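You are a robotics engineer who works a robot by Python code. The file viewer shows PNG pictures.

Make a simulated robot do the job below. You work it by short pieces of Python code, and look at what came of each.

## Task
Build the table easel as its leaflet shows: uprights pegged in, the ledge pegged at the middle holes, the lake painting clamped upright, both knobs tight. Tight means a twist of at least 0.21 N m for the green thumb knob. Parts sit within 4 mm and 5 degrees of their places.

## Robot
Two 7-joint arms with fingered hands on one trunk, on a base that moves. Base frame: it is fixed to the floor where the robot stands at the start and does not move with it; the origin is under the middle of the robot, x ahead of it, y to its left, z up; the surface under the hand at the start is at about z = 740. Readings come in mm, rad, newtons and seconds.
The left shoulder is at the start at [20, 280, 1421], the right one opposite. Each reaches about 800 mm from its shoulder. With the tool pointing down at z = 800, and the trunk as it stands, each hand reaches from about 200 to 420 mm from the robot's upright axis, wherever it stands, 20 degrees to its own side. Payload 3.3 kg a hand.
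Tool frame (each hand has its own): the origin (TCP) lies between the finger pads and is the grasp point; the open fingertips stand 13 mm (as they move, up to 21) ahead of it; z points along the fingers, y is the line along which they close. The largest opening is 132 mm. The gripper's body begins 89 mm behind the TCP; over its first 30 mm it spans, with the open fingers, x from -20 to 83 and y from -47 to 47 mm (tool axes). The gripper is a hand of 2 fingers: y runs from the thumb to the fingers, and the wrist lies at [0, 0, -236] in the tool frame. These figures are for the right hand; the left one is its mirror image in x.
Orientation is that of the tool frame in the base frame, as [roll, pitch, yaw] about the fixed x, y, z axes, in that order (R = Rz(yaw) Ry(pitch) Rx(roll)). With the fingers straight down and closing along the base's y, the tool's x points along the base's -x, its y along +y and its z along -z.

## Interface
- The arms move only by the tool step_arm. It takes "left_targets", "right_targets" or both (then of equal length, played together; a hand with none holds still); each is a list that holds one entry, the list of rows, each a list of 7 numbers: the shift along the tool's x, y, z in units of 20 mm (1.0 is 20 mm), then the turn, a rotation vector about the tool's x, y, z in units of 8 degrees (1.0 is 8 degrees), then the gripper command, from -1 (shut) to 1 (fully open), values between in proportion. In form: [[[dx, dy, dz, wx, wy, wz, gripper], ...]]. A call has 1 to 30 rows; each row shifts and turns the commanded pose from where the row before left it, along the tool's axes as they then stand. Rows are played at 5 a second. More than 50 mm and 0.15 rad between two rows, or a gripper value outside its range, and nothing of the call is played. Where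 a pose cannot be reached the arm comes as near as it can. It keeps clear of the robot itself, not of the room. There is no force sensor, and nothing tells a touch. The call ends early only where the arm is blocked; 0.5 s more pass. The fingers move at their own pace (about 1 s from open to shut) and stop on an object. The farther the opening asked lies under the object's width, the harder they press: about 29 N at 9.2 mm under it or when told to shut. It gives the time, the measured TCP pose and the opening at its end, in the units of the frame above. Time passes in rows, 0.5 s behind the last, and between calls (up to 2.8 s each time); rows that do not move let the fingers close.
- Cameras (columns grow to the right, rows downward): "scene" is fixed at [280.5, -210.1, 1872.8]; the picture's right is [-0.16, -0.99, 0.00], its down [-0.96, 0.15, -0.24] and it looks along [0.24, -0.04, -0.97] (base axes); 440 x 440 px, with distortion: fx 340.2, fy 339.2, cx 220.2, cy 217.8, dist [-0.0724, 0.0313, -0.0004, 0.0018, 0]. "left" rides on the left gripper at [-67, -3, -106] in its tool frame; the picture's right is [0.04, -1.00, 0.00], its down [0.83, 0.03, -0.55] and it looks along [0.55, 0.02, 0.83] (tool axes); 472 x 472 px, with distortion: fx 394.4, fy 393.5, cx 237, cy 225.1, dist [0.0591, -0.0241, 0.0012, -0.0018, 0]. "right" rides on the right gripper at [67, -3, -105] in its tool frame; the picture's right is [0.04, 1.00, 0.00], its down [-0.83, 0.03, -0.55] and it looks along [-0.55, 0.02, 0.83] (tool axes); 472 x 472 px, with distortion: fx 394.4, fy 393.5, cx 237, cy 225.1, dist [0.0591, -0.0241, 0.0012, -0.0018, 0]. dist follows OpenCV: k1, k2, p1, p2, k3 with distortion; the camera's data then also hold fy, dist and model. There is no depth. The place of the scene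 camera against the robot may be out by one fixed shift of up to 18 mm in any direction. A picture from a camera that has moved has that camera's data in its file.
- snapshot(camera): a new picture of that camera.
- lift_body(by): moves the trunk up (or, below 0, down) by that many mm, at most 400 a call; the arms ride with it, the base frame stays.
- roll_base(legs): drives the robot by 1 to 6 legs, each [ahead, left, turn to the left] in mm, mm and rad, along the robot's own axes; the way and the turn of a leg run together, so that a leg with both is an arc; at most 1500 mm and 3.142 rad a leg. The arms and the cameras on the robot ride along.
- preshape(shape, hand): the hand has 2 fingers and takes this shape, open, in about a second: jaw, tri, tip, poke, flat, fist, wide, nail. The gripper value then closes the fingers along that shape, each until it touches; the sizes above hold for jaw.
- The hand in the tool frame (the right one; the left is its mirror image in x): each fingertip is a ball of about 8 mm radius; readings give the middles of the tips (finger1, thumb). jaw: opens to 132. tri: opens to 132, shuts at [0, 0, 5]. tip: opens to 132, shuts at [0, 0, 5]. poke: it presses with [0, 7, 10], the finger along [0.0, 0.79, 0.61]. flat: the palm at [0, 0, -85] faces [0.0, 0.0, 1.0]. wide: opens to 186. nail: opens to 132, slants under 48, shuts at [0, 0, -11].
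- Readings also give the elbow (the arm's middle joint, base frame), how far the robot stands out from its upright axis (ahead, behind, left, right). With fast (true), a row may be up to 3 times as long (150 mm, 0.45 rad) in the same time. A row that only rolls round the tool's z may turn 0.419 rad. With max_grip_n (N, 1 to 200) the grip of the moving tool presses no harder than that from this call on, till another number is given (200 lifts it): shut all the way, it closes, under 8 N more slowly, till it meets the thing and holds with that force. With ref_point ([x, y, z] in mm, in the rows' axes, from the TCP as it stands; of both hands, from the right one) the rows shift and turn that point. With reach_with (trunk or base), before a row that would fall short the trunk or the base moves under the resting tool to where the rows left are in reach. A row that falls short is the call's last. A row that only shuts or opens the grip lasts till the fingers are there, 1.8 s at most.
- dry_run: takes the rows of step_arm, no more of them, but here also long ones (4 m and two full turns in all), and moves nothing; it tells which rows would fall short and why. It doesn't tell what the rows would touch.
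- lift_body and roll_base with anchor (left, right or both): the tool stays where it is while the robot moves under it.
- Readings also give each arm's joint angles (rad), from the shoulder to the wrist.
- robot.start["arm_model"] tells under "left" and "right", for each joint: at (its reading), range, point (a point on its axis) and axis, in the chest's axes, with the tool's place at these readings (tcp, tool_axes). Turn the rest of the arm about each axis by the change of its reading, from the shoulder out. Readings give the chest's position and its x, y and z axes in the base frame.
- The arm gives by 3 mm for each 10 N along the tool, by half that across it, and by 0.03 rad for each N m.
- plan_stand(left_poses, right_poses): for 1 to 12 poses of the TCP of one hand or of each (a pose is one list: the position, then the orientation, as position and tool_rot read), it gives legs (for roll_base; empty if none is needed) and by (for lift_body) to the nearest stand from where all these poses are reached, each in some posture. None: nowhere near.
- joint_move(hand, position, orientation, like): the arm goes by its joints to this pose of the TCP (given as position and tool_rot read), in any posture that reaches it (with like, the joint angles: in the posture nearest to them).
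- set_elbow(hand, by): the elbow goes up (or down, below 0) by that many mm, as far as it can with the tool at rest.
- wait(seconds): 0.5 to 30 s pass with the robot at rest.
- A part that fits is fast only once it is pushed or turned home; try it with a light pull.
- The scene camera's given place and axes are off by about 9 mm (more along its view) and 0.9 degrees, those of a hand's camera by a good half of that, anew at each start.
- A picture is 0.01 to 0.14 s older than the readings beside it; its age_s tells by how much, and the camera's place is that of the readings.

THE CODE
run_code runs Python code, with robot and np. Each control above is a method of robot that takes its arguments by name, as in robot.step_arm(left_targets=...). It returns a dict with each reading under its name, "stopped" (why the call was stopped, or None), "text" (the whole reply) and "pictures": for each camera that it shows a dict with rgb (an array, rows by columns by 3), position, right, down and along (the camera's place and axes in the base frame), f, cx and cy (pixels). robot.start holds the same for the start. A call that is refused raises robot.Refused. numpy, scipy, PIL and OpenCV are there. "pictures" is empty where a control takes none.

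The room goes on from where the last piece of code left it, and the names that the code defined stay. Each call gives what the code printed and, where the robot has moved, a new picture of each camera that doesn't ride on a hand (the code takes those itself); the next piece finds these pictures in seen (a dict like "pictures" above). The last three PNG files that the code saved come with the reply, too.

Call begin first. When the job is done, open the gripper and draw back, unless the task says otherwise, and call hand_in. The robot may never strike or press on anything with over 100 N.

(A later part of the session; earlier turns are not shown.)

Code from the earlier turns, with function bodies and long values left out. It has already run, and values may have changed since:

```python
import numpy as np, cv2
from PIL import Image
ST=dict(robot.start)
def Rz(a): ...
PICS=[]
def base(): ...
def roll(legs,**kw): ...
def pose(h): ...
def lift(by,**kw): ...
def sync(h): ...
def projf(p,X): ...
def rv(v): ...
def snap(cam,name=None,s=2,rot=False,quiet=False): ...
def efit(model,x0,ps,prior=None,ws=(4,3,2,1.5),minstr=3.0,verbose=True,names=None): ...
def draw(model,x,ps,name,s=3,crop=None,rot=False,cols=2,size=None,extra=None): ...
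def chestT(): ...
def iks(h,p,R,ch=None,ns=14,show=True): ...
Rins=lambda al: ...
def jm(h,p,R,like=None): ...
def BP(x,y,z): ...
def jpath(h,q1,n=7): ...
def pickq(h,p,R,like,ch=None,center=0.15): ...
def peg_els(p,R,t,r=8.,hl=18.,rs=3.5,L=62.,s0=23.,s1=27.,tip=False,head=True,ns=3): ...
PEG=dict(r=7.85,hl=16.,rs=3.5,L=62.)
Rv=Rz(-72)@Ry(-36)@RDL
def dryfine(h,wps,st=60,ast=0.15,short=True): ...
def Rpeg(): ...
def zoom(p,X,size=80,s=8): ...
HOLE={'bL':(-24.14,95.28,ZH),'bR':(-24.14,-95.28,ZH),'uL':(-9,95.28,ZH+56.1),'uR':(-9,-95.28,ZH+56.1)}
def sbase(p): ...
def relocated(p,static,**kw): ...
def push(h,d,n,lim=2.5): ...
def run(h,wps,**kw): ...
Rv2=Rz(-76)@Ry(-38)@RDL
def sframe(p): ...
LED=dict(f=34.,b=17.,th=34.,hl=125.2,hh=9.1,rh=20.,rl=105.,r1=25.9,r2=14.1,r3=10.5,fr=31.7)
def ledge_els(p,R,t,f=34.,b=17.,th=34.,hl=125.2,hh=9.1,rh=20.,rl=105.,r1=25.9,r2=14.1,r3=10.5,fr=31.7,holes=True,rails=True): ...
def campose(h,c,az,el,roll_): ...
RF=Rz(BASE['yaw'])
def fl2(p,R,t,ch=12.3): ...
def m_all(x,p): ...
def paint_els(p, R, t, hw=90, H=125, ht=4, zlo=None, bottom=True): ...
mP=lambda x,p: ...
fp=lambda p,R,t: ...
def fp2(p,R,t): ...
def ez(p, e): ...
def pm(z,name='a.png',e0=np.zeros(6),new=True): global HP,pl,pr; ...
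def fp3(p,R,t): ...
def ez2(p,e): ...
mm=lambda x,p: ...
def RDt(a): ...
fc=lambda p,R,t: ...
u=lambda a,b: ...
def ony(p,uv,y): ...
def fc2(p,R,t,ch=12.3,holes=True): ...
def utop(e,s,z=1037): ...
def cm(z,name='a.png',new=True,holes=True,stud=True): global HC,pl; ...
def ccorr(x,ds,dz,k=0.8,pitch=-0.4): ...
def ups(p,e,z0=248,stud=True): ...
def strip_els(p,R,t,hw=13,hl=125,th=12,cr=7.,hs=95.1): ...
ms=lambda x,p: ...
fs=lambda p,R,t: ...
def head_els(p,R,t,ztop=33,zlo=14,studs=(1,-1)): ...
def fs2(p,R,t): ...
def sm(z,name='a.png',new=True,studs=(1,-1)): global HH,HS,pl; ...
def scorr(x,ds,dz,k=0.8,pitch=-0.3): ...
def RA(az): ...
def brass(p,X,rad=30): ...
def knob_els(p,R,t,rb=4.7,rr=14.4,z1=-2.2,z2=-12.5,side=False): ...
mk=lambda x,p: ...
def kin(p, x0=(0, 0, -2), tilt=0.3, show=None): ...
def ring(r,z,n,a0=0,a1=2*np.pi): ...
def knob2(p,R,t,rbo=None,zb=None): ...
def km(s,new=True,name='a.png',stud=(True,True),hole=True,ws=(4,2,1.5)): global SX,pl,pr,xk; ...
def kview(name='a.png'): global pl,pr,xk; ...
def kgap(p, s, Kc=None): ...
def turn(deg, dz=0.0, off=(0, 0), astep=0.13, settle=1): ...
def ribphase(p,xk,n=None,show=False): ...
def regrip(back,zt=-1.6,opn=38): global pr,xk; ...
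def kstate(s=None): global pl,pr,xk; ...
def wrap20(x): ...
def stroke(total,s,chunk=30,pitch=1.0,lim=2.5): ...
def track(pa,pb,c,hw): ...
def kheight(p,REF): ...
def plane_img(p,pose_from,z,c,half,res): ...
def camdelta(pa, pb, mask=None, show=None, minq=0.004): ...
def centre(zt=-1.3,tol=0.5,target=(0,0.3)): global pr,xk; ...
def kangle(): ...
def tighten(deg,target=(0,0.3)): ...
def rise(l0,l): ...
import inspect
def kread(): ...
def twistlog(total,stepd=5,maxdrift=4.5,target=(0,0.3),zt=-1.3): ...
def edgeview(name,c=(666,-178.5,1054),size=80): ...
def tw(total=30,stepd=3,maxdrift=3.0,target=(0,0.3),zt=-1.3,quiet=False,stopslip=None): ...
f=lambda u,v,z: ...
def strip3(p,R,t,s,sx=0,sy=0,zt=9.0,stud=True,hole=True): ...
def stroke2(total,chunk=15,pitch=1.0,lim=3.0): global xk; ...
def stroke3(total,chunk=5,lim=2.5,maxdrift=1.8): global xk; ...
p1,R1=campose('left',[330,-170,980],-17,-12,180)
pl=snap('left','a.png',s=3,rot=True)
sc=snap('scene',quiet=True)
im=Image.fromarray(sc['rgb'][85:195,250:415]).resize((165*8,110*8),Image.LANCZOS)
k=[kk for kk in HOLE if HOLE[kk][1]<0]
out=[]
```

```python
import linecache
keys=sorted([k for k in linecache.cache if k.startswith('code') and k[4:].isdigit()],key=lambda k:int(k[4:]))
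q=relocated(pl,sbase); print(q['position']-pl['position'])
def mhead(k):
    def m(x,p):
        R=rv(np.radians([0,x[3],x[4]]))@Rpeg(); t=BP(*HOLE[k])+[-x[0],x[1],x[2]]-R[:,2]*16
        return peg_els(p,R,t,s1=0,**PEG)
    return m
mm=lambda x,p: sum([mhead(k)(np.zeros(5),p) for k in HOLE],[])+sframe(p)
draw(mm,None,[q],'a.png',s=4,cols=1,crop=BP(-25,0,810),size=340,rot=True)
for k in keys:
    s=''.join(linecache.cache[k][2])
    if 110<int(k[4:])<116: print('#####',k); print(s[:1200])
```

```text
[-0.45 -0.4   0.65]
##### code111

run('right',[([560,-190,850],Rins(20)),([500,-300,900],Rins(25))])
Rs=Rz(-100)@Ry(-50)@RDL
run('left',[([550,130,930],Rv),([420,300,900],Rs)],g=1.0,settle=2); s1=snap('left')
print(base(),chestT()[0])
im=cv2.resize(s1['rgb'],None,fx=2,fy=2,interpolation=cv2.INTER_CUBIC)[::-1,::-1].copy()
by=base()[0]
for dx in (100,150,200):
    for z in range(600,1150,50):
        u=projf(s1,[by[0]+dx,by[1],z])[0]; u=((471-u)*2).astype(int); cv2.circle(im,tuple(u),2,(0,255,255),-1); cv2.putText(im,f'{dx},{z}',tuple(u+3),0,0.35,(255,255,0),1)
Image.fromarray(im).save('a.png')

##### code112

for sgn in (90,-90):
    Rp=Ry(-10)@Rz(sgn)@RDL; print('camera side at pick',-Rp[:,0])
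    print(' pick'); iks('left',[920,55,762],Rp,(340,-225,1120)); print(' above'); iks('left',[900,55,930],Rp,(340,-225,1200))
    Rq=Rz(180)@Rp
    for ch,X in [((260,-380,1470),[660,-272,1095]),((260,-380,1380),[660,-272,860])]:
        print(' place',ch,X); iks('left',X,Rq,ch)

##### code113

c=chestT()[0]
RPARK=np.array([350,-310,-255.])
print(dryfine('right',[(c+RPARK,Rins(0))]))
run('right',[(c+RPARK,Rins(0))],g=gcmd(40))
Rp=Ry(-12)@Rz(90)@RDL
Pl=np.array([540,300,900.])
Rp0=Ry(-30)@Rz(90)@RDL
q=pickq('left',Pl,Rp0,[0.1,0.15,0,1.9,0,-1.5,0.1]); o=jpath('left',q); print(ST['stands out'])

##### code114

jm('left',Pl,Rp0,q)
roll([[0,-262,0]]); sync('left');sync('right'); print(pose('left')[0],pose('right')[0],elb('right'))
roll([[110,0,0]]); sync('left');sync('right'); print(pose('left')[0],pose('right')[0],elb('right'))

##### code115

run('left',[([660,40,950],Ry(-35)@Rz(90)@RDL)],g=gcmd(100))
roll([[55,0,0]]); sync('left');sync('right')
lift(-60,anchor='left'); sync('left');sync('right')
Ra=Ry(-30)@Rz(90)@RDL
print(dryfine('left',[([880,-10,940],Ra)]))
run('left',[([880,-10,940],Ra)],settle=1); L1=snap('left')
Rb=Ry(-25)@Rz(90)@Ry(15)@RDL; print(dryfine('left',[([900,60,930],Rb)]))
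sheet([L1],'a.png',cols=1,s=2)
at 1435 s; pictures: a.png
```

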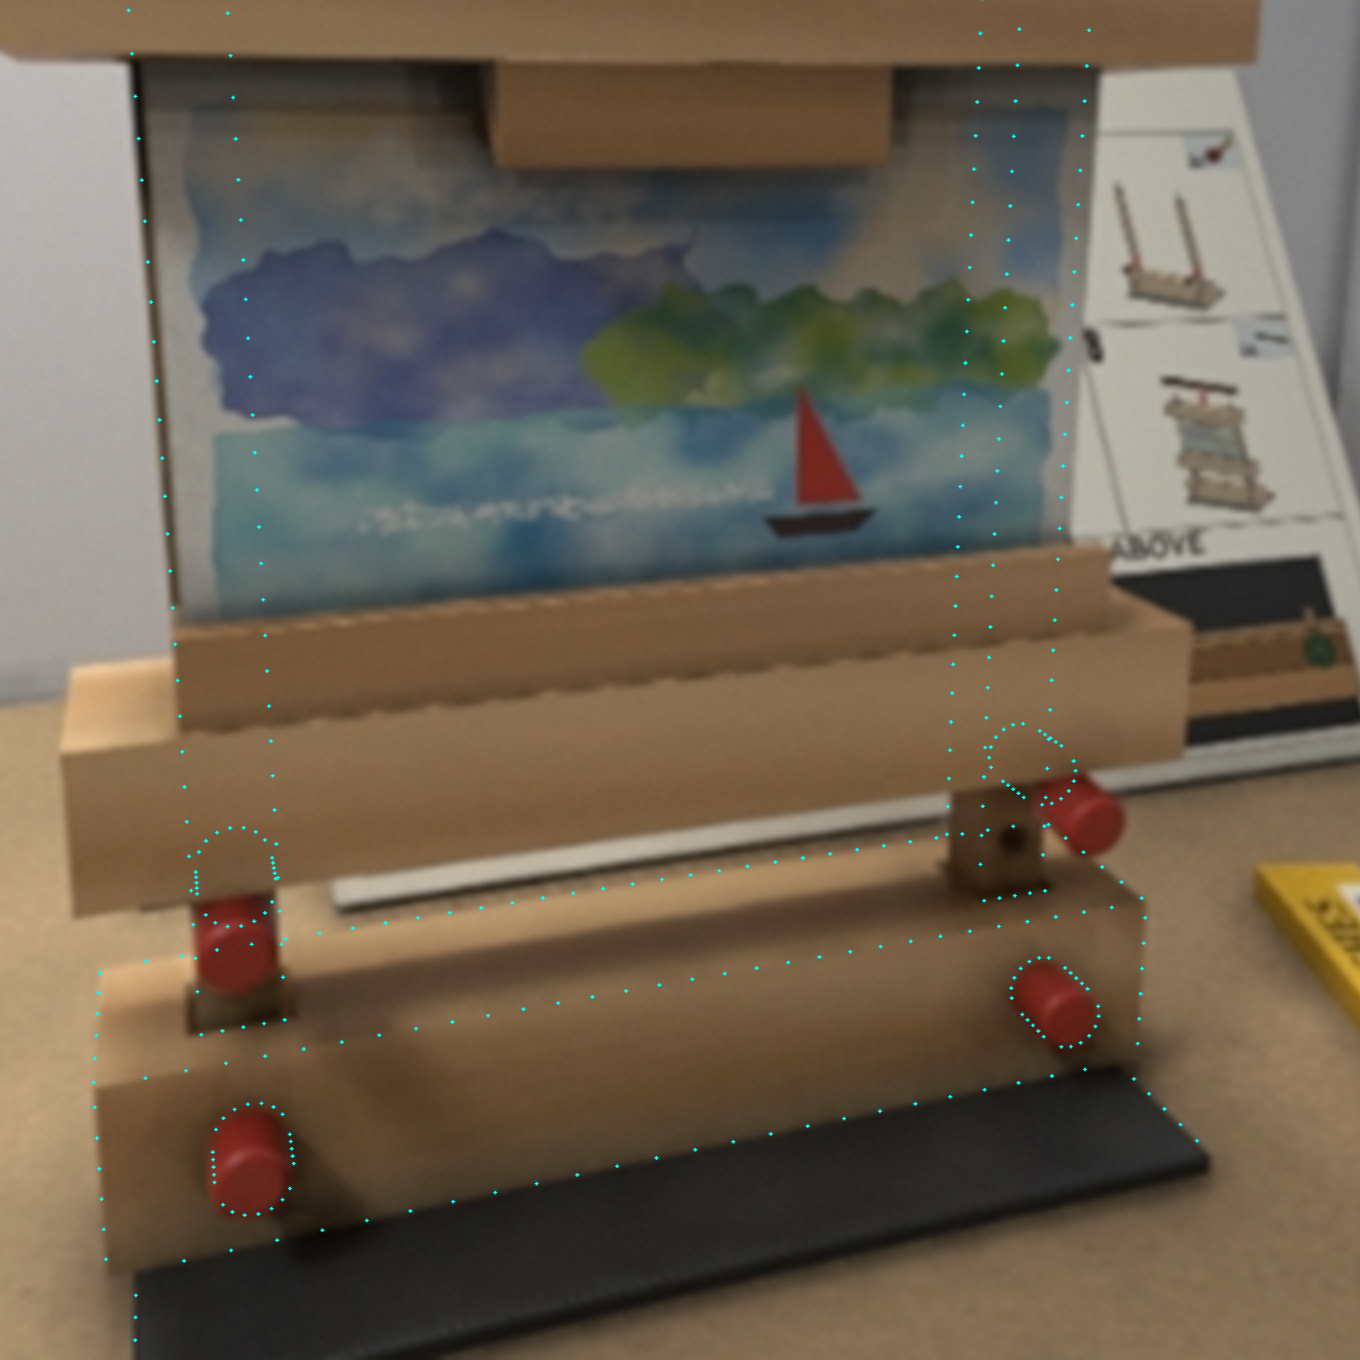

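```python
ids=[]
for p in PICS:
    if p['cam']=='scene' or p['id']<133: continue
    for k in ('uL','uR'):
        X=BP(-35,HOLE[k][1],830); v=X-p['position']; dist=np.linalg.norm(v); el=np.degrees(np.arcsin(v[2]/dist))
        uv=projf(p,X)[0]
        if v@p['along']>0 and dist<520 and (uv>20).all() and (uv<450).all() and v[0]>0 and el>-50: ids.append((p['id'],k,int(dist),int(np.degrees(np.arctan2(v[1],v[0]))),int(el)))
print(ids)
```

```text
[(134, 'uL', 240, -71, -15), (134, 'uR', 422, -79, -8), (136, 'uL', 241, -70, -15), (136, 'uR', 422, -79, -8), (137, 'uR', 179, -1, -34), (138, 'uL', 240, -70, -15), (138, 'uR', 421, -79, -8), (139, 'uL', 327, -73, -17), (139, 'uR', 508, -79, -11), (140, 'uL', 183, 0, -35), (141, 'uL', 312, 23, -38), (141, 'uR', 312, -22, -38), (145, 'uR', 164, 0, -36), (146, 'uL', 246, -72, -19), (146, 'uR', 425, -80, -11), (147, 'uR', 152, -1, -40), (148, 'uL', 246, -72, -19), (148, 'uR', 425, -80, -11), (149, 'uR', 135, 0, -45), (150, 'uL', 246, -72, -19), (150, 'uR', 425, -80, -11), (151, 'uR', 148, 0, -43), (152, 'uL', 246, -72, -19), (152, 'uR', 425, -80, -11), (156, 'uL', 165, -1, -36), (157, 'uL', 285, -73, -17), (157, 'uR', 466, -80, -10), (158, 'uL', 154, -1, -39), (159, 'uL', 285, -73, -17), (159, 'uR', 466, -80, -10), (160, 'uL', 136, -1, -45), (161, 'uL', 285, -73, -17), (161, 'uR', 466, -80, -10), (162, 'uL', 147, 0, -43), (163, 'uL', 285, -73, -17), (163, 'uR', 466, -80, -10), (176, 'uL', 241, 54, -22), (180, 'uL', 248, 54, -28), (197, 'uL', 236, -60, -15), (197, 'uR', 410, -73, -9), (198, 'uL', 237, -60, -15), (198, 'uR', 410, -73, -9), (200, 'uL', 236, -60, -15), (200, 'uR', 410, -73, -9), (202, 'uL', 236, -60, -15), (202, 'uR', 410, -73, -9), (210, 'uL', 259, -76, -35), (210, 'uR', 427, -82, -20), (212, 'uL', 261, -76, -34), (212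, 'uR', 428, -82, -20), (214, 'uL', 261, -76, -34), (214, 'uR', 428, -82, -20), (216, 'uL', 261, -76, -34), (216, 'uR', 428, -82, -20), (218, 'uL', 261, -76, -34), (218, 'uR', 428, -82, -20), (219, 'uL', 261, -76, -34), (219, 'uR', 428, -82, -20), (221, 'uL', 326, 21, -39), (221, 'uR', 328, -22, -39), (888, 'uL', 342, -1, -27), (888, 'uR', 395, -33, -23)]
at 1435 s; pictures: none, as the robot has not moved
```

```python
sel=[(152,'uR'),(163,'uL'),(176,'uL'),(197,'uL'),(202,'uL'),(210,'uL'),(219,'uL'),(221,'uL'),(221,'uR')]
ims=[]
for i,k in sel:
    p=PICS[i]
    draw(lambda x,p: mhead(k)(np.zeros(5),p),None,[p],'t.png',s=4,cols=1,crop=BP(-25,HOLE[k][1],830),size=130,rot=(p['down'][2]>0))
    im=np.array(Image.open('t.png')); cv2.putText(im,f'{i} {k}',(5,25),0,0.8,(255,255,0),2); ims.append(im)
Image.fromarray(np.vstack([np.hstack(ims[i:i+3]) for i in (0,3,6)])).save('a.png')
import os; os.remove('t.png')
```

```text
at 1435 s; pictures: a.png
```

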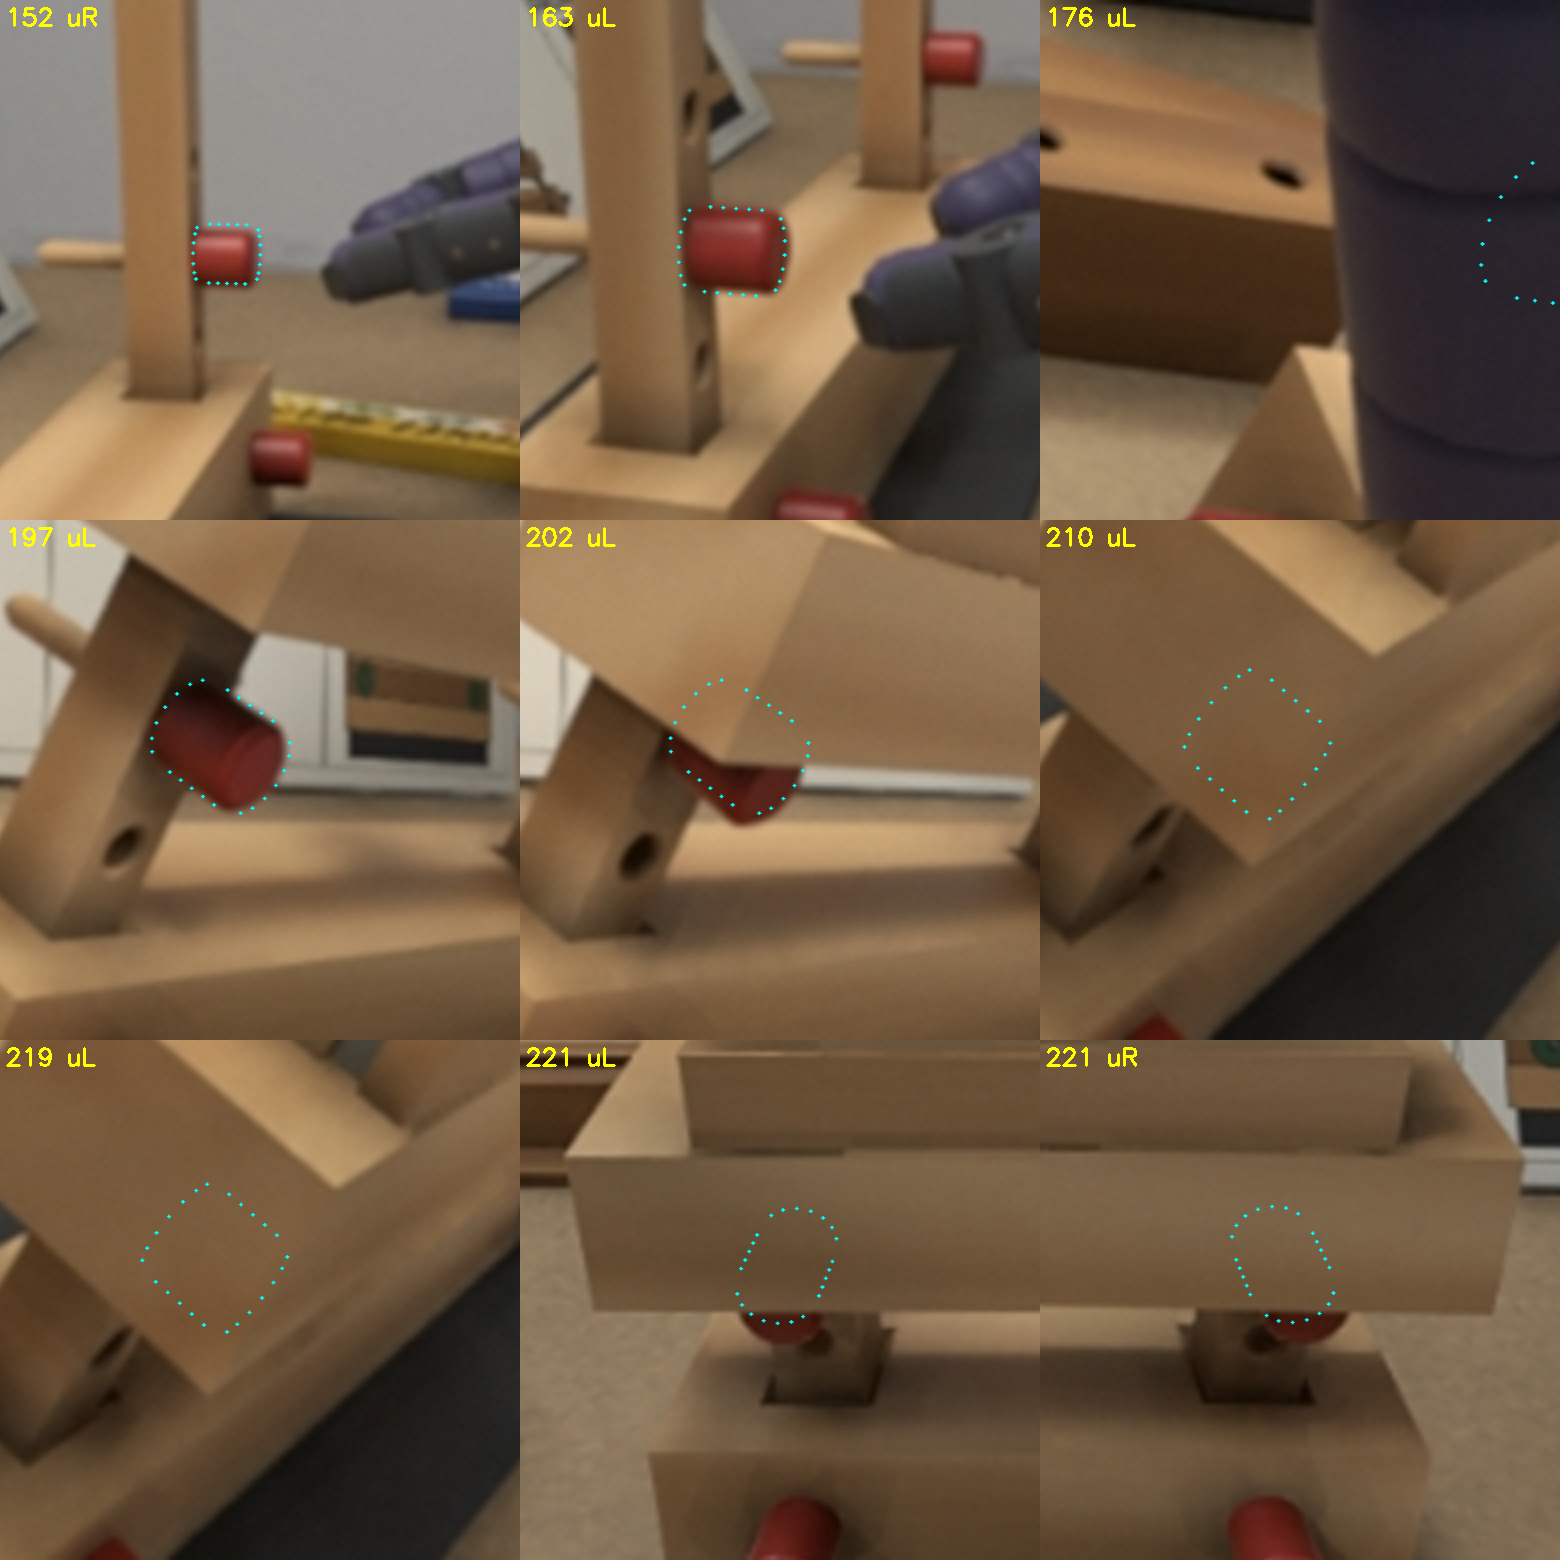

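```python
for k in ('uL','uR'):
    def m(x,p):
        R=rv(np.radians([0,x[3],x[4]]))@Rpeg(); t=BP(*HOLE[k])+[0,x[1],x[2]]-R[:,2]*(16+x[0])
        E=peg_els(p,R,t,s1=0,**PEG); return E[:3]
    for g0 in (18,23):
        x=efit(m,[g0,0,0,-2,0],[q],prior=[3,1,0.3,2,1],verbose=False); print(k,x)
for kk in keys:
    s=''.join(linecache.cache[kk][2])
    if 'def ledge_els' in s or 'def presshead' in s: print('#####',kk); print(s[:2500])
out=[]
for p in PICS:
    if p['cam']=='scene': continue
    X=np.array([850,-480,790.]); v=X-p['position']; dist=np.linalg.norm(v)
    if dist<420 and v@p['along']/dist>0.8: out.append((p['id'],p['cam'][0],int(dist)))
print(out)
```

```text
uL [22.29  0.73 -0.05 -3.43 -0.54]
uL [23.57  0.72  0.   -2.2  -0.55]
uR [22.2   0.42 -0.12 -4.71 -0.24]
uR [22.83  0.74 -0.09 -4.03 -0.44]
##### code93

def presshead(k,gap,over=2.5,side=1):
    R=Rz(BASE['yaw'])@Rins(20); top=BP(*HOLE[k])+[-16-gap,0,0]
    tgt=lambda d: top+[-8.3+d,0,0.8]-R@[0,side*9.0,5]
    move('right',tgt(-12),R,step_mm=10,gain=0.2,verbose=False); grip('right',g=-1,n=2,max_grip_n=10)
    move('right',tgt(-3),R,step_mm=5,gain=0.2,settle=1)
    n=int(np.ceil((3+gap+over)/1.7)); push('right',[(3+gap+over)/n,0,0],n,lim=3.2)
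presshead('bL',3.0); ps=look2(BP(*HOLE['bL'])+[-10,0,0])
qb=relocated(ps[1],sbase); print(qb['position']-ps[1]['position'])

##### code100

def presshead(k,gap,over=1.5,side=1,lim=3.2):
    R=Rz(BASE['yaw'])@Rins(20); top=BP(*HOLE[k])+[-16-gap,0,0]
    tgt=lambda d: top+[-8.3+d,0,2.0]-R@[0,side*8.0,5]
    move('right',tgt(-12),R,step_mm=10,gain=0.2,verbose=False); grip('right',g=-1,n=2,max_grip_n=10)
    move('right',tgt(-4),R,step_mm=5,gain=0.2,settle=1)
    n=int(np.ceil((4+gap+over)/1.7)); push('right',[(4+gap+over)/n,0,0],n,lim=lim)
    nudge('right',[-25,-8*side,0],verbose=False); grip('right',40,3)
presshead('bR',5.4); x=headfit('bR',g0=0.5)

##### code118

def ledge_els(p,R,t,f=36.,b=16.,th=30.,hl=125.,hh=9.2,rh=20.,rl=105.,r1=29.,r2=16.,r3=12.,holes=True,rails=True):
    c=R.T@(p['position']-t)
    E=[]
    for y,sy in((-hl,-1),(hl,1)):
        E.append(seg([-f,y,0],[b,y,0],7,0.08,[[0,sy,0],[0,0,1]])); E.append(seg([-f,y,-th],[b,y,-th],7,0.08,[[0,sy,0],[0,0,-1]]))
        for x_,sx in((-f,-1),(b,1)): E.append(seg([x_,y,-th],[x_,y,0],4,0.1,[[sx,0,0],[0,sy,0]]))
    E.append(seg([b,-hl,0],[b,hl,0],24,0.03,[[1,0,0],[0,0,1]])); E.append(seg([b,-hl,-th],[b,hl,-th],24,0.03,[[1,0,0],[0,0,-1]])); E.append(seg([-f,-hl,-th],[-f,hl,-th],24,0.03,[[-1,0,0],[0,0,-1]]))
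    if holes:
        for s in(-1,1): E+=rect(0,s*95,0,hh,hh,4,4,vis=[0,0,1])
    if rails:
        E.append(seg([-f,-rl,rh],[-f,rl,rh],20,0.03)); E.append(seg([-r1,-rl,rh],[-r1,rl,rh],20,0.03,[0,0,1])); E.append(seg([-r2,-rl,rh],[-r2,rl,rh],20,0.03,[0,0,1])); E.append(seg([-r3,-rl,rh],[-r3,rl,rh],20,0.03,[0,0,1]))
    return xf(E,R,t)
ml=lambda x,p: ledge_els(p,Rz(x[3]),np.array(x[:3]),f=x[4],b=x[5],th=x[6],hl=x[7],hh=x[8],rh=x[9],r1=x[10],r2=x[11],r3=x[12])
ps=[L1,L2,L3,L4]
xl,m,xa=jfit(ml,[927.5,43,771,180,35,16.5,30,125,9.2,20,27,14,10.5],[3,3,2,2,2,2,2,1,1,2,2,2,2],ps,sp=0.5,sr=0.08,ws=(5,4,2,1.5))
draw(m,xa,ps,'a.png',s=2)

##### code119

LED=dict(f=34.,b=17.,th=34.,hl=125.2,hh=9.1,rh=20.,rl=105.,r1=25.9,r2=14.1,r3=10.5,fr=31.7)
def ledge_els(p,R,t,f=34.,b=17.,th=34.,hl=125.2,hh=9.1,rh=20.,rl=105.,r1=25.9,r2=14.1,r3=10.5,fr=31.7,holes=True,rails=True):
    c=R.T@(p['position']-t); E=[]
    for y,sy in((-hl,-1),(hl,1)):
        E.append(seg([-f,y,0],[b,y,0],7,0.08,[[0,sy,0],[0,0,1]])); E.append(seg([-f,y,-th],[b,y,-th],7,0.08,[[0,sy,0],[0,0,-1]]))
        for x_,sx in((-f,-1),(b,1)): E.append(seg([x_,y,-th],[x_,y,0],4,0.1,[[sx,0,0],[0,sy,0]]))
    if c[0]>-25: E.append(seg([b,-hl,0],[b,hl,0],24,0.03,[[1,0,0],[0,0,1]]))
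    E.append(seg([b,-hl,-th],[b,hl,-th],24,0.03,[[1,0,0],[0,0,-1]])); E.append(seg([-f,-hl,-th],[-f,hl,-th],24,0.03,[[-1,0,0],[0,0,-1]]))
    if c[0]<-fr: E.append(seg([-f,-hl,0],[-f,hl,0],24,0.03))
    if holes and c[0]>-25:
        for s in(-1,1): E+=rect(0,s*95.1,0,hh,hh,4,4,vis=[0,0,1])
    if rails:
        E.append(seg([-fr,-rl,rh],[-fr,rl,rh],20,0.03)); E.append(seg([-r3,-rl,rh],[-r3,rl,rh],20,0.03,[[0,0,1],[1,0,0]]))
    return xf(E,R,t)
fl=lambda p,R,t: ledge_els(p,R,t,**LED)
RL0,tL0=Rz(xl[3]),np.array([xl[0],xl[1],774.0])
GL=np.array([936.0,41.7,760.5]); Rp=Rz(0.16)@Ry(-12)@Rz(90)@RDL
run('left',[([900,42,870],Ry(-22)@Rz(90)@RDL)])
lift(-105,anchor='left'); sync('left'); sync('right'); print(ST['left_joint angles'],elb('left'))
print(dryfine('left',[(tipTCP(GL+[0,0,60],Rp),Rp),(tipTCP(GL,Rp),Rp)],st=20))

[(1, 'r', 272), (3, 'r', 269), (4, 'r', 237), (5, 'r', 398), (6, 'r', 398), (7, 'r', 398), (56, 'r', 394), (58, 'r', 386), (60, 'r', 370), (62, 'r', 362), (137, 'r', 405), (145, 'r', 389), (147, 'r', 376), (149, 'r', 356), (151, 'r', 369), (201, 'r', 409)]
at 1435 s; pictures: none, as the robot has not moved
```

```python
for i,n in ((3,'a.png'),(4,'b.png')):
    p=PICS[i]; im=p['rgb']; im=im[::-1,::-1] if p['down'][2]>0 or p['down'][0]>0.3 else im
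    Image.fromarray(im).resize((472*3,472*3),Image.LANCZOS).save(n)
def mled(x,p):
    R=rv(np.radians(x[3:6]))@RF; return ledge_els(p,R,BP(0,0,872)+x[:3],**LED)
for z0 in (0,-4):
    x=efit(mled,[0,0,z0,0,0,0],[q],prior=[0.5,1,4,0.5,0.5,0.3],ws=(4,2,1.5),verbose=False); print(x)
draw(mled,x,[q],'c.png',s=4,cols=1,crop=BP(-25,0,850),size=330,rot=True)
```

```text
[-1.33  0.62 -3.1  -0.14  1.27 -0.35]
[-1.3   0.62 -3.11 -0.14  1.29 -0.35]
at 1435 s; pictures: a.png, b.png, c.png
```

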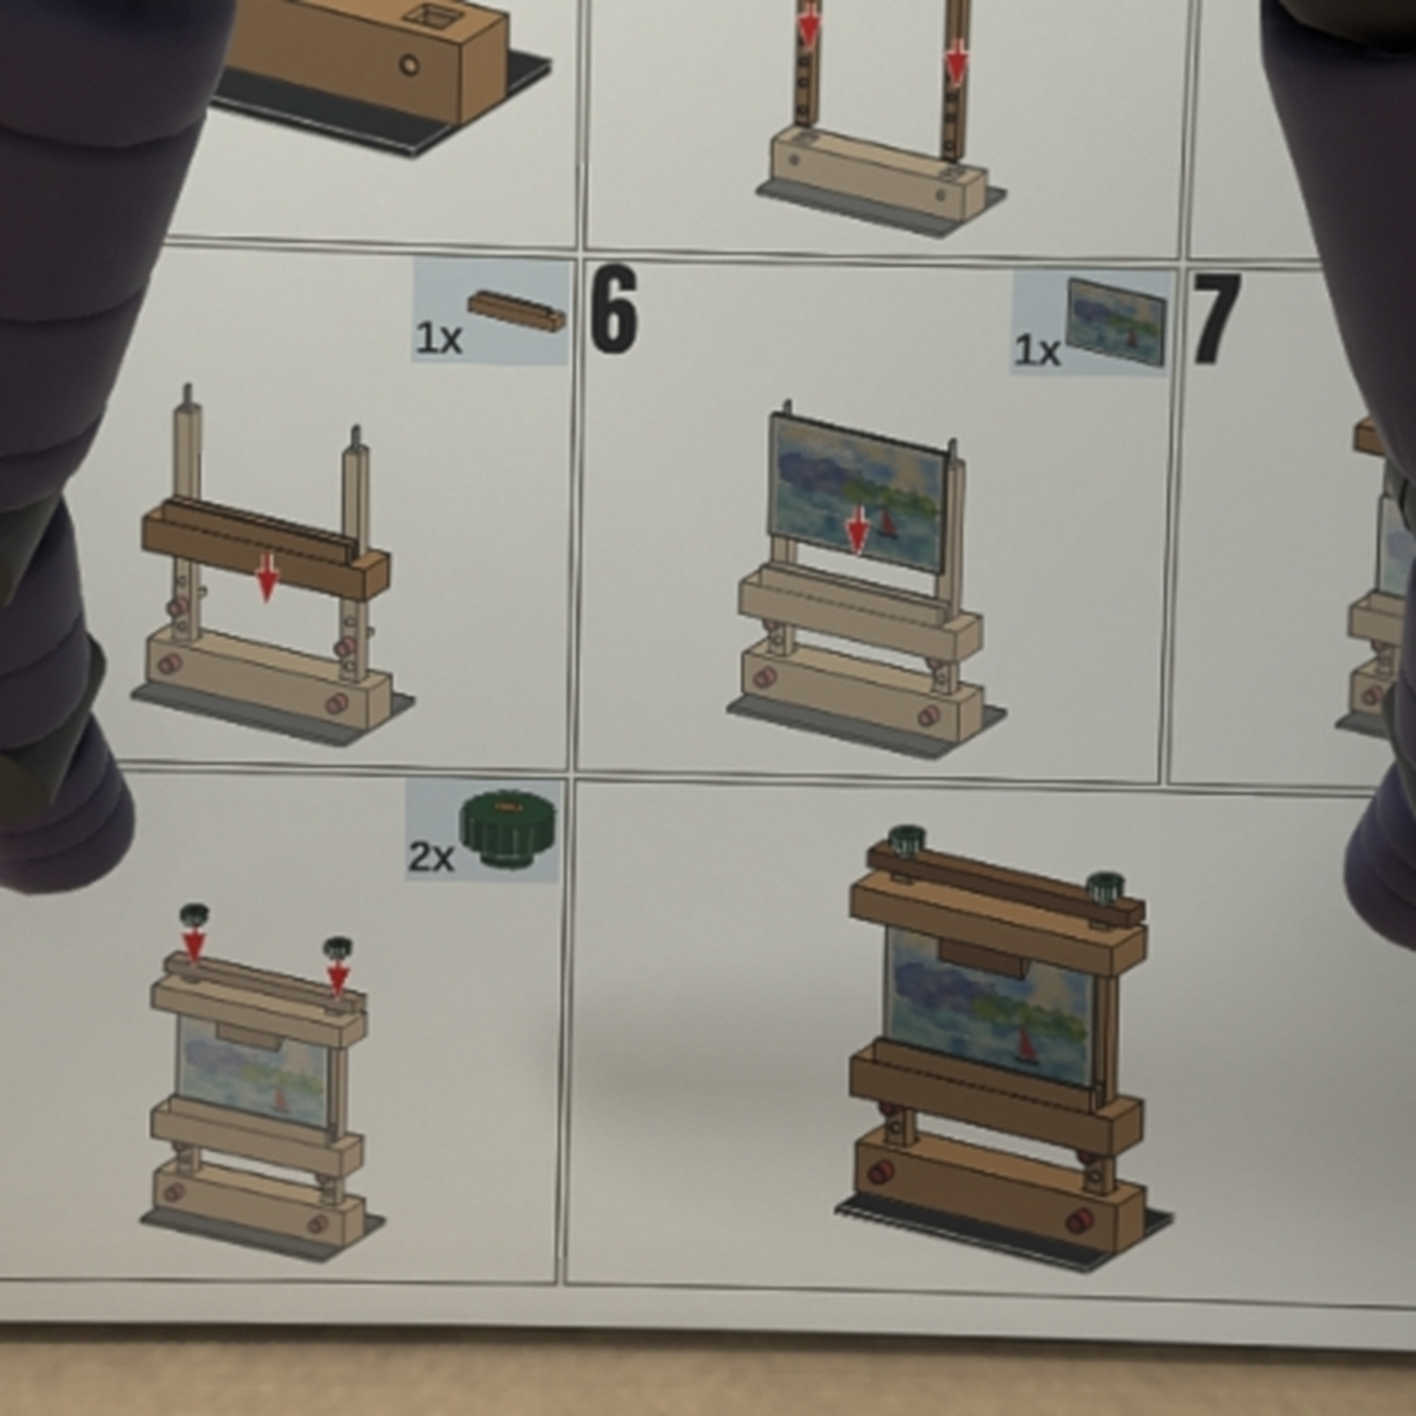

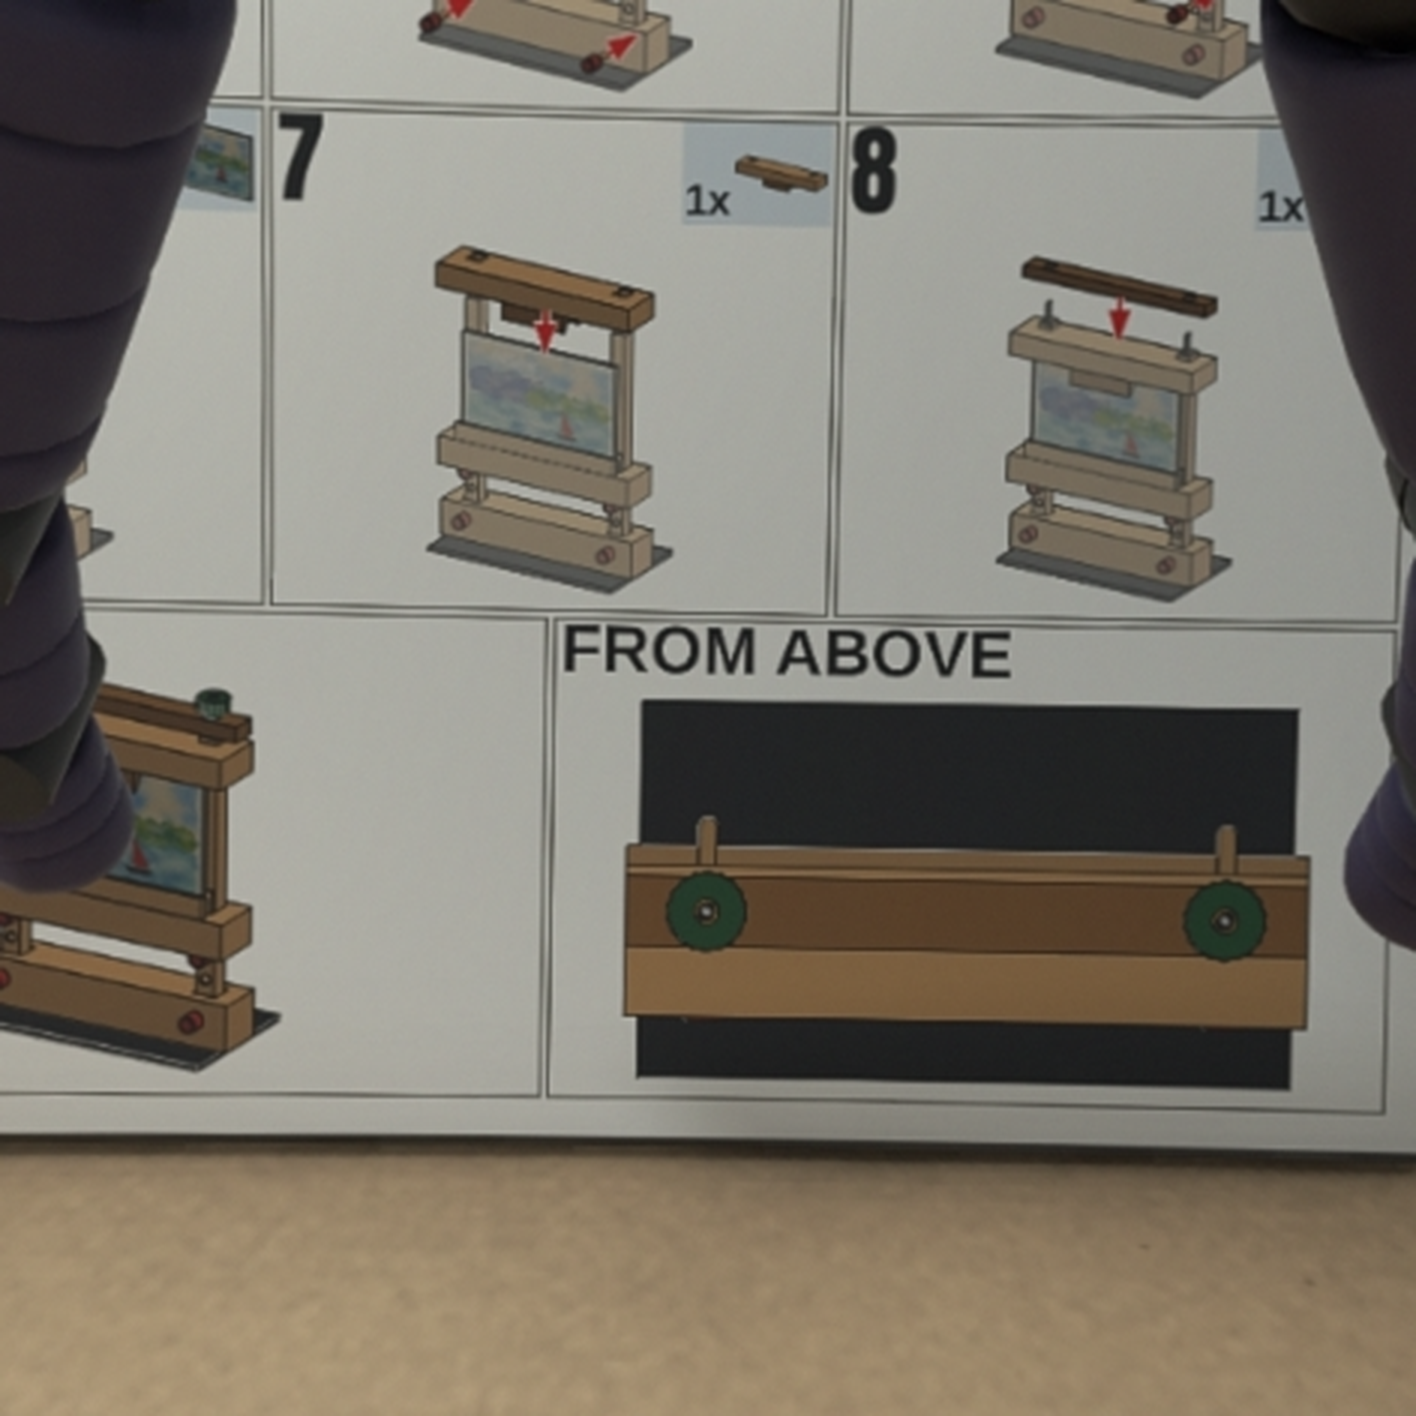

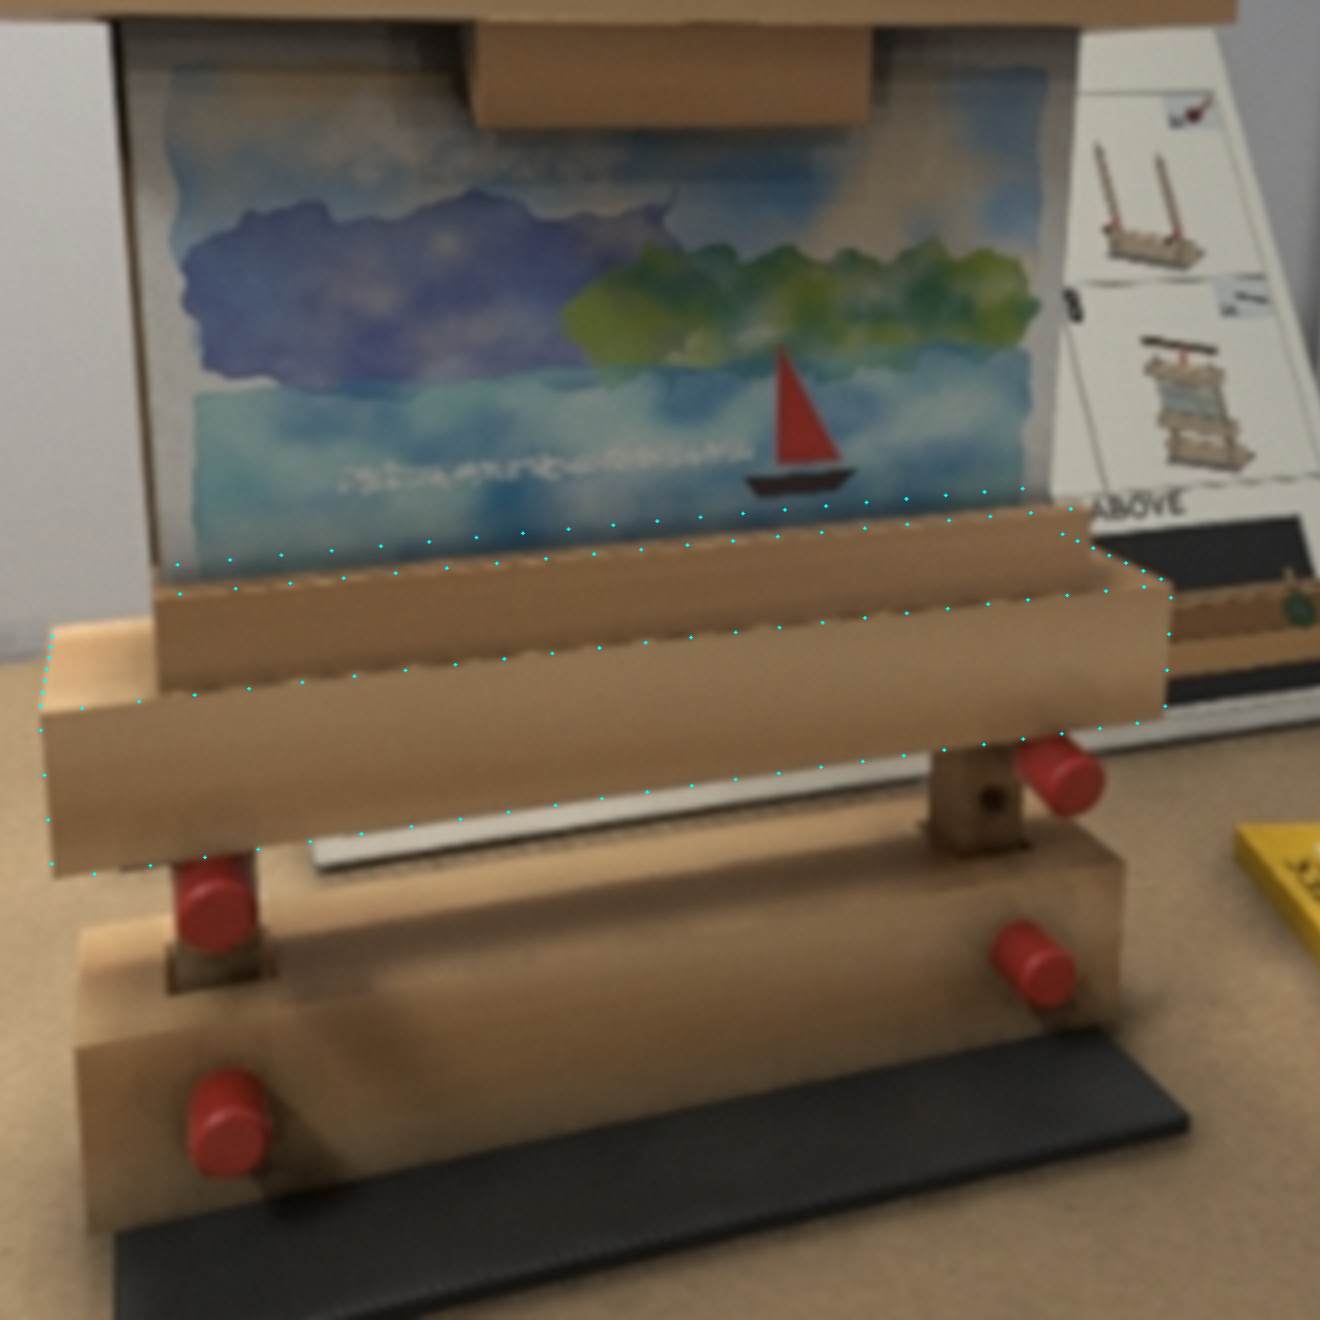

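```python
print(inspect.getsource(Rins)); print(Rins(10)); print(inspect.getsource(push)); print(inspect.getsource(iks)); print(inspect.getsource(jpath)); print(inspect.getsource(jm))
print(Rv,Rv2)
print(base(),chestT()[0],pose('right'),ST['right_joint angles'])
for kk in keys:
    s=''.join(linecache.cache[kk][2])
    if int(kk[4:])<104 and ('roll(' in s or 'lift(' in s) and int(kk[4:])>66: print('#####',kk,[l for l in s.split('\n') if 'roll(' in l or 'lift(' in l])
for ch in [(87,-189,1312),(87,-189,1200),(130,-130,1200),(130,-130,1120)]:
    for y in (-367,-177):
        print(ch,y); iks('right',[632,y,826],Rins(8),ch)
```

```text
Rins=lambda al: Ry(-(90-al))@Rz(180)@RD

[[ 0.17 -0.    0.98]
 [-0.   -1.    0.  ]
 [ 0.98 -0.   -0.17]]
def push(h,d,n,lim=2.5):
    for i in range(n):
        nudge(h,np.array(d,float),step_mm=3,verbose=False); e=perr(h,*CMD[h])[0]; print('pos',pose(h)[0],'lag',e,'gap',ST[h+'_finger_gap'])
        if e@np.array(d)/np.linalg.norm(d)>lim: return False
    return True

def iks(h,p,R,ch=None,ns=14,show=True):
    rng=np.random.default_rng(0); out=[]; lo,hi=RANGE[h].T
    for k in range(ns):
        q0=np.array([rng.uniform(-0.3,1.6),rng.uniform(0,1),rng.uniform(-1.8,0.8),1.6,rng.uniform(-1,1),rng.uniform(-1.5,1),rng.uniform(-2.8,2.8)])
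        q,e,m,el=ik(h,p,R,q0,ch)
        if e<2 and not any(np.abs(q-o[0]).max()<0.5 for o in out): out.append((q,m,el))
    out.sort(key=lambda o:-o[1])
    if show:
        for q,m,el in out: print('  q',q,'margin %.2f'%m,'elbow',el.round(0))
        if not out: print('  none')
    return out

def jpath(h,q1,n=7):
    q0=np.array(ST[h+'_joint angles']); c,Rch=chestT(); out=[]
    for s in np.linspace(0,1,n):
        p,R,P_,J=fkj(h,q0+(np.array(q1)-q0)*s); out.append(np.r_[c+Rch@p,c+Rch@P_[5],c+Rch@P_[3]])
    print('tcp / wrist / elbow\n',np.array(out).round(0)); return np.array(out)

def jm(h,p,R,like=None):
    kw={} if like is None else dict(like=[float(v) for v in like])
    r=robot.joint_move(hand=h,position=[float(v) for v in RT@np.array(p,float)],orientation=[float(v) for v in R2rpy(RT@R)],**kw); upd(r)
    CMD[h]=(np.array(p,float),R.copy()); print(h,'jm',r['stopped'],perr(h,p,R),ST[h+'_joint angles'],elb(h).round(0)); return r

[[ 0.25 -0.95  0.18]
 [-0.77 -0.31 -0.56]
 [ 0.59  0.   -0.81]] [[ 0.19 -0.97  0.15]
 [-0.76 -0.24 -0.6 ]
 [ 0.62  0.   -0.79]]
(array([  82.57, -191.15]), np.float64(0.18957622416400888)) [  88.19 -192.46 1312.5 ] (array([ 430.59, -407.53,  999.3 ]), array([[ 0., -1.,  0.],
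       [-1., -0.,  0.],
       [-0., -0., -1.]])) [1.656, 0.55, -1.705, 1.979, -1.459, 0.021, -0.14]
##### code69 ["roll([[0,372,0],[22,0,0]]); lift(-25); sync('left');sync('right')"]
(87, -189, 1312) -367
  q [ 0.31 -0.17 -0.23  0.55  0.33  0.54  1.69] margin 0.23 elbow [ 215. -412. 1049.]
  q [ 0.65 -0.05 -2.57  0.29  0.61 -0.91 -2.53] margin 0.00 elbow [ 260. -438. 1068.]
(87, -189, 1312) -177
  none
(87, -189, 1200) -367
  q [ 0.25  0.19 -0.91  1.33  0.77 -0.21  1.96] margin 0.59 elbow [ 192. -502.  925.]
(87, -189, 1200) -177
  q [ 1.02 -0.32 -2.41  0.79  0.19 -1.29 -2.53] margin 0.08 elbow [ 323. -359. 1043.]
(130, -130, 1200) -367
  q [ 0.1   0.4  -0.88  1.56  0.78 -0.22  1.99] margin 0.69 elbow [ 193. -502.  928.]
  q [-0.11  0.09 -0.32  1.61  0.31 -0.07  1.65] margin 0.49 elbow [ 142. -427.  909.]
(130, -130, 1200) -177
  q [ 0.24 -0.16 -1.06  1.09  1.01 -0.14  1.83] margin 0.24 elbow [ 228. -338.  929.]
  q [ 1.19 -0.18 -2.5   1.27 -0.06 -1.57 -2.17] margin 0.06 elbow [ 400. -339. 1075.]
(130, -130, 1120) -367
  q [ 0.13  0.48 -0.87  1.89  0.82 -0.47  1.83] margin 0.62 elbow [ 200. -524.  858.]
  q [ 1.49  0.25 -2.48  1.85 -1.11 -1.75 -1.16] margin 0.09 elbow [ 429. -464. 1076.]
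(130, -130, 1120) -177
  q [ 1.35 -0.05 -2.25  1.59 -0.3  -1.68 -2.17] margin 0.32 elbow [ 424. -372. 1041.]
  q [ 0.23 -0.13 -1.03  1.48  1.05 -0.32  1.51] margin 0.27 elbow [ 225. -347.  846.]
at 1435 s; pictures: none, as the robot has not moved
```

```python
ch=(155,-120,1190)
for y in (-367,-177):
    pickq('right',[632,y,826],Rins(8),[0.1,0.4,-0.88,1.56,0.78,-0.22,1.99],ch)
    pickq('right',[560,y,836],Rins(8),[0.1,0.4,-0.88,1.56,0.78,-0.22,1.99],ch)
for c,az,el,ro in [([570,60,885],-72,-12,180),([560,40,875],-68,-10,180),([560,40,875],-68,-10,160)]:
    p1,R1=campose('left',c,az,el,ro); print(c,ro,p1,(np.array([[0,74,5],[0,-74,5]])@R1.T+p1).round(0).tolist()); iks('left',p1,R1,ch)
iks('left',[590,-25,865],Rv,ch)
print(ST['left_joint angles'])
q1=pickq('right',[470,-400,980],Rins(8),[0.1,0.4,-0.88,1.9,0.78,-0.4,1.99]); jpath('right',q1)
```

```text
q [-0.02  0.42 -0.79  1.7   0.75 -0.21  1.91] err 0.0 margin 0.72 elbow [ 187. -500.  917.]
q [-0.23  0.47 -0.8   1.92  0.85 -0.15  1.78] err 0.0 margin 0.59 elbow [ 129. -513.  926.]
q [ 0.12 -0.12 -1.    1.3   0.99 -0.12  1.68] err 0.0 margin 0.28 elbow [ 221. -341.  909.]
q [-0.12 -0.1  -1.    1.56  1.   -0.01  1.48] err 0.0 margin 0.30 elbow [ 152. -346.  904.]
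[570, 60, 885] 180 [607.2 -56.3 856.3] [[539.0, -84.0, 855.0], [678.0, -35.0, 851.0]]
  q [ 1.38  0.58 -1.76  1.61 -0.53  0.04 -0.25] margin 0.81 elbow [ 423.  299. 1136.]
  q [ 1.06  0.56 -1.21  1.56 -0.91 -0.1  -0.48] margin 0.56 elbow [ 404.  293. 1072.]
[560, 40, 875] 180 [605.57 -74.29 850.58] [[539.0, -107.0, 849.0], [675.0, -48.0, 845.0]]
  q [ 1.32  0.56 -1.74  1.65 -0.48 -0.07 -0.21] margin 0.82 elbow [ 422.  294. 1122.]
  q [ 1.    0.54 -1.21  1.61 -0.83 -0.2  -0.44] margin 0.64 elbow [ 398.  288. 1058.]
[560, 40, 875] 160 [604.77 -74.67 850.93] [[544.0, -110.0, 874.0], [667.0, -47.0, 821.0]]
  q [ 1.33  0.52 -1.73  1.43 -0.52  0.27  0.  ] margin 0.83 elbow [ 428.  282. 1122.]
  q [ 1.64 -0.34  2.5   1.21  1.35 -0.24  1.24] margin 0.06 elbow [ 452.   81. 1190.]
  q [ 1.5   0.61 -1.8   1.71 -0.7   0.02 -0.19] margin 0.77 elbow [ 424.  306. 1166.]
[0.609, 0.023, -1.155, 1.866, -1.213, -1.616, 0.585]
q [-0.3   0.36 -0.83  2.04  0.9  -0.15  1.58] err 0.0 margin 0.47 elbow [  42. -555. 1041.]
tcp / wrist / elbow
 [[ 428. -406. 1002.  427. -406. 1238.  369. -597. 1330.]
 [ 363. -244.  975.  400. -359. 1178.  366. -588. 1249.]
 [ 328. -124. 1026.  369. -326. 1141.  337. -581. 1171.]
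 [ 358.  -77. 1098.  345. -312. 1116.  284. -573. 1105.]
 [ 435. -118. 1127.  324. -323. 1088.  213. -567. 1058.]
 [ 495. -235. 1079.  293. -354. 1052.  129. -561. 1036.]
 [ 470. -400.  980.  236. -400. 1013.   42. -555. 1041.]]
at 1435 s; pictures: none, as the robot has not moved
```

```python
pS,RS=campose('left',[560,40,875],-68,-10,180)
wp=[(np.array([470,-60,985.]),Rz(-25)@pose('left')[1]),(np.array([500,20,1000.]),RS)]
print(dryfine('left',wp,st=48))
run('left',wp)
try:
    jm('right',[470,-400,980],Rins(8),q1)
except Exception as e: print('refused',e)
```

```text
[4, 7] every row is in reach
left at [501.07  20.58 998.9 ] err [-1.07 -0.58  1.1 ] [ 0.3  -0.24 -0.08] gap 131.9 elb [ 238.  319. 1193.] t 1439.0
[0.75, 0.969, -0.782, 1.82, -1.04, 0.044, -0.579]
right jm None (array([ 0.93, -0.26,  0.6 ]), array([ 0.09, -0.18, -0.28])) [-0.297, 0.375, -0.841, 2.046, 0.906, -0.147, 1.58] [  43. -556. 1044.]
at 1443 s; pictures: scene
```

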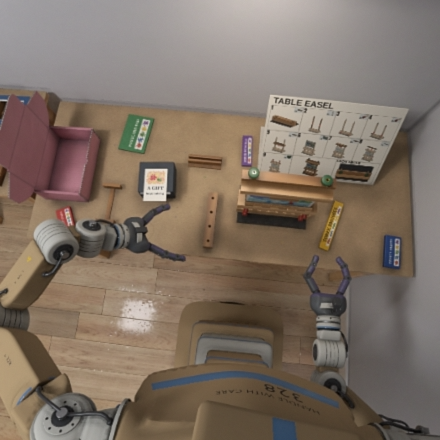

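```python
roll([[66,72,0]]); lift(-120); sync('left'); sync('right')
run('left',[(pS+[-15,50,20],RS),(pS,RS)])
run('right',[(np.array([570,-367,836.]),Rz(0.11)@Rins(8))])
pl=snap('left',quiet=True); pr=snap('right',quiet=True)
Image.fromarray(np.hstack([cv2.resize(pl['rgb'][::-1,::-1],None,fx=2,fy=2,interpolation=cv2.INTER_CUBIC),cv2.resize(pr['rgb'],None,fx=2,fy=2,interpolation=cv2.INTER_CUBIC)])).save('a.png')
```

```text
base T (array([ 143.73, -113.76]), np.float64(0.47605512172942)) stands out [504.0, 306.0, 585.0, 435.0]
chest [ 154.47 -115.27 1193.5 ] L [567.18  94.11 879.7 ] R [ 534.68 -326.24  860.7 ]
left at [602.59 -73.2  847.1 ] err [ 2.98 -1.09  3.48] [-0.08 -0.11  0.09] gap 131.9 elb [ 381.  275. 1025.] t 1449.3
[0.871, 0.463, -0.937, 1.585, -1.0, -0.298, -0.56]
right at [ 572.16 -368.68  833.4 ] err [-2.16  1.68  2.6 ] [ 0.1  -0.12  0.  ] gap 46.1 elb [  89. -450.  921.] t 1450.8
[-0.367, 0.229, -0.396, 1.925, 0.447, -0.075, 1.651]
at 1451 s; pictures: scene, a.png
```

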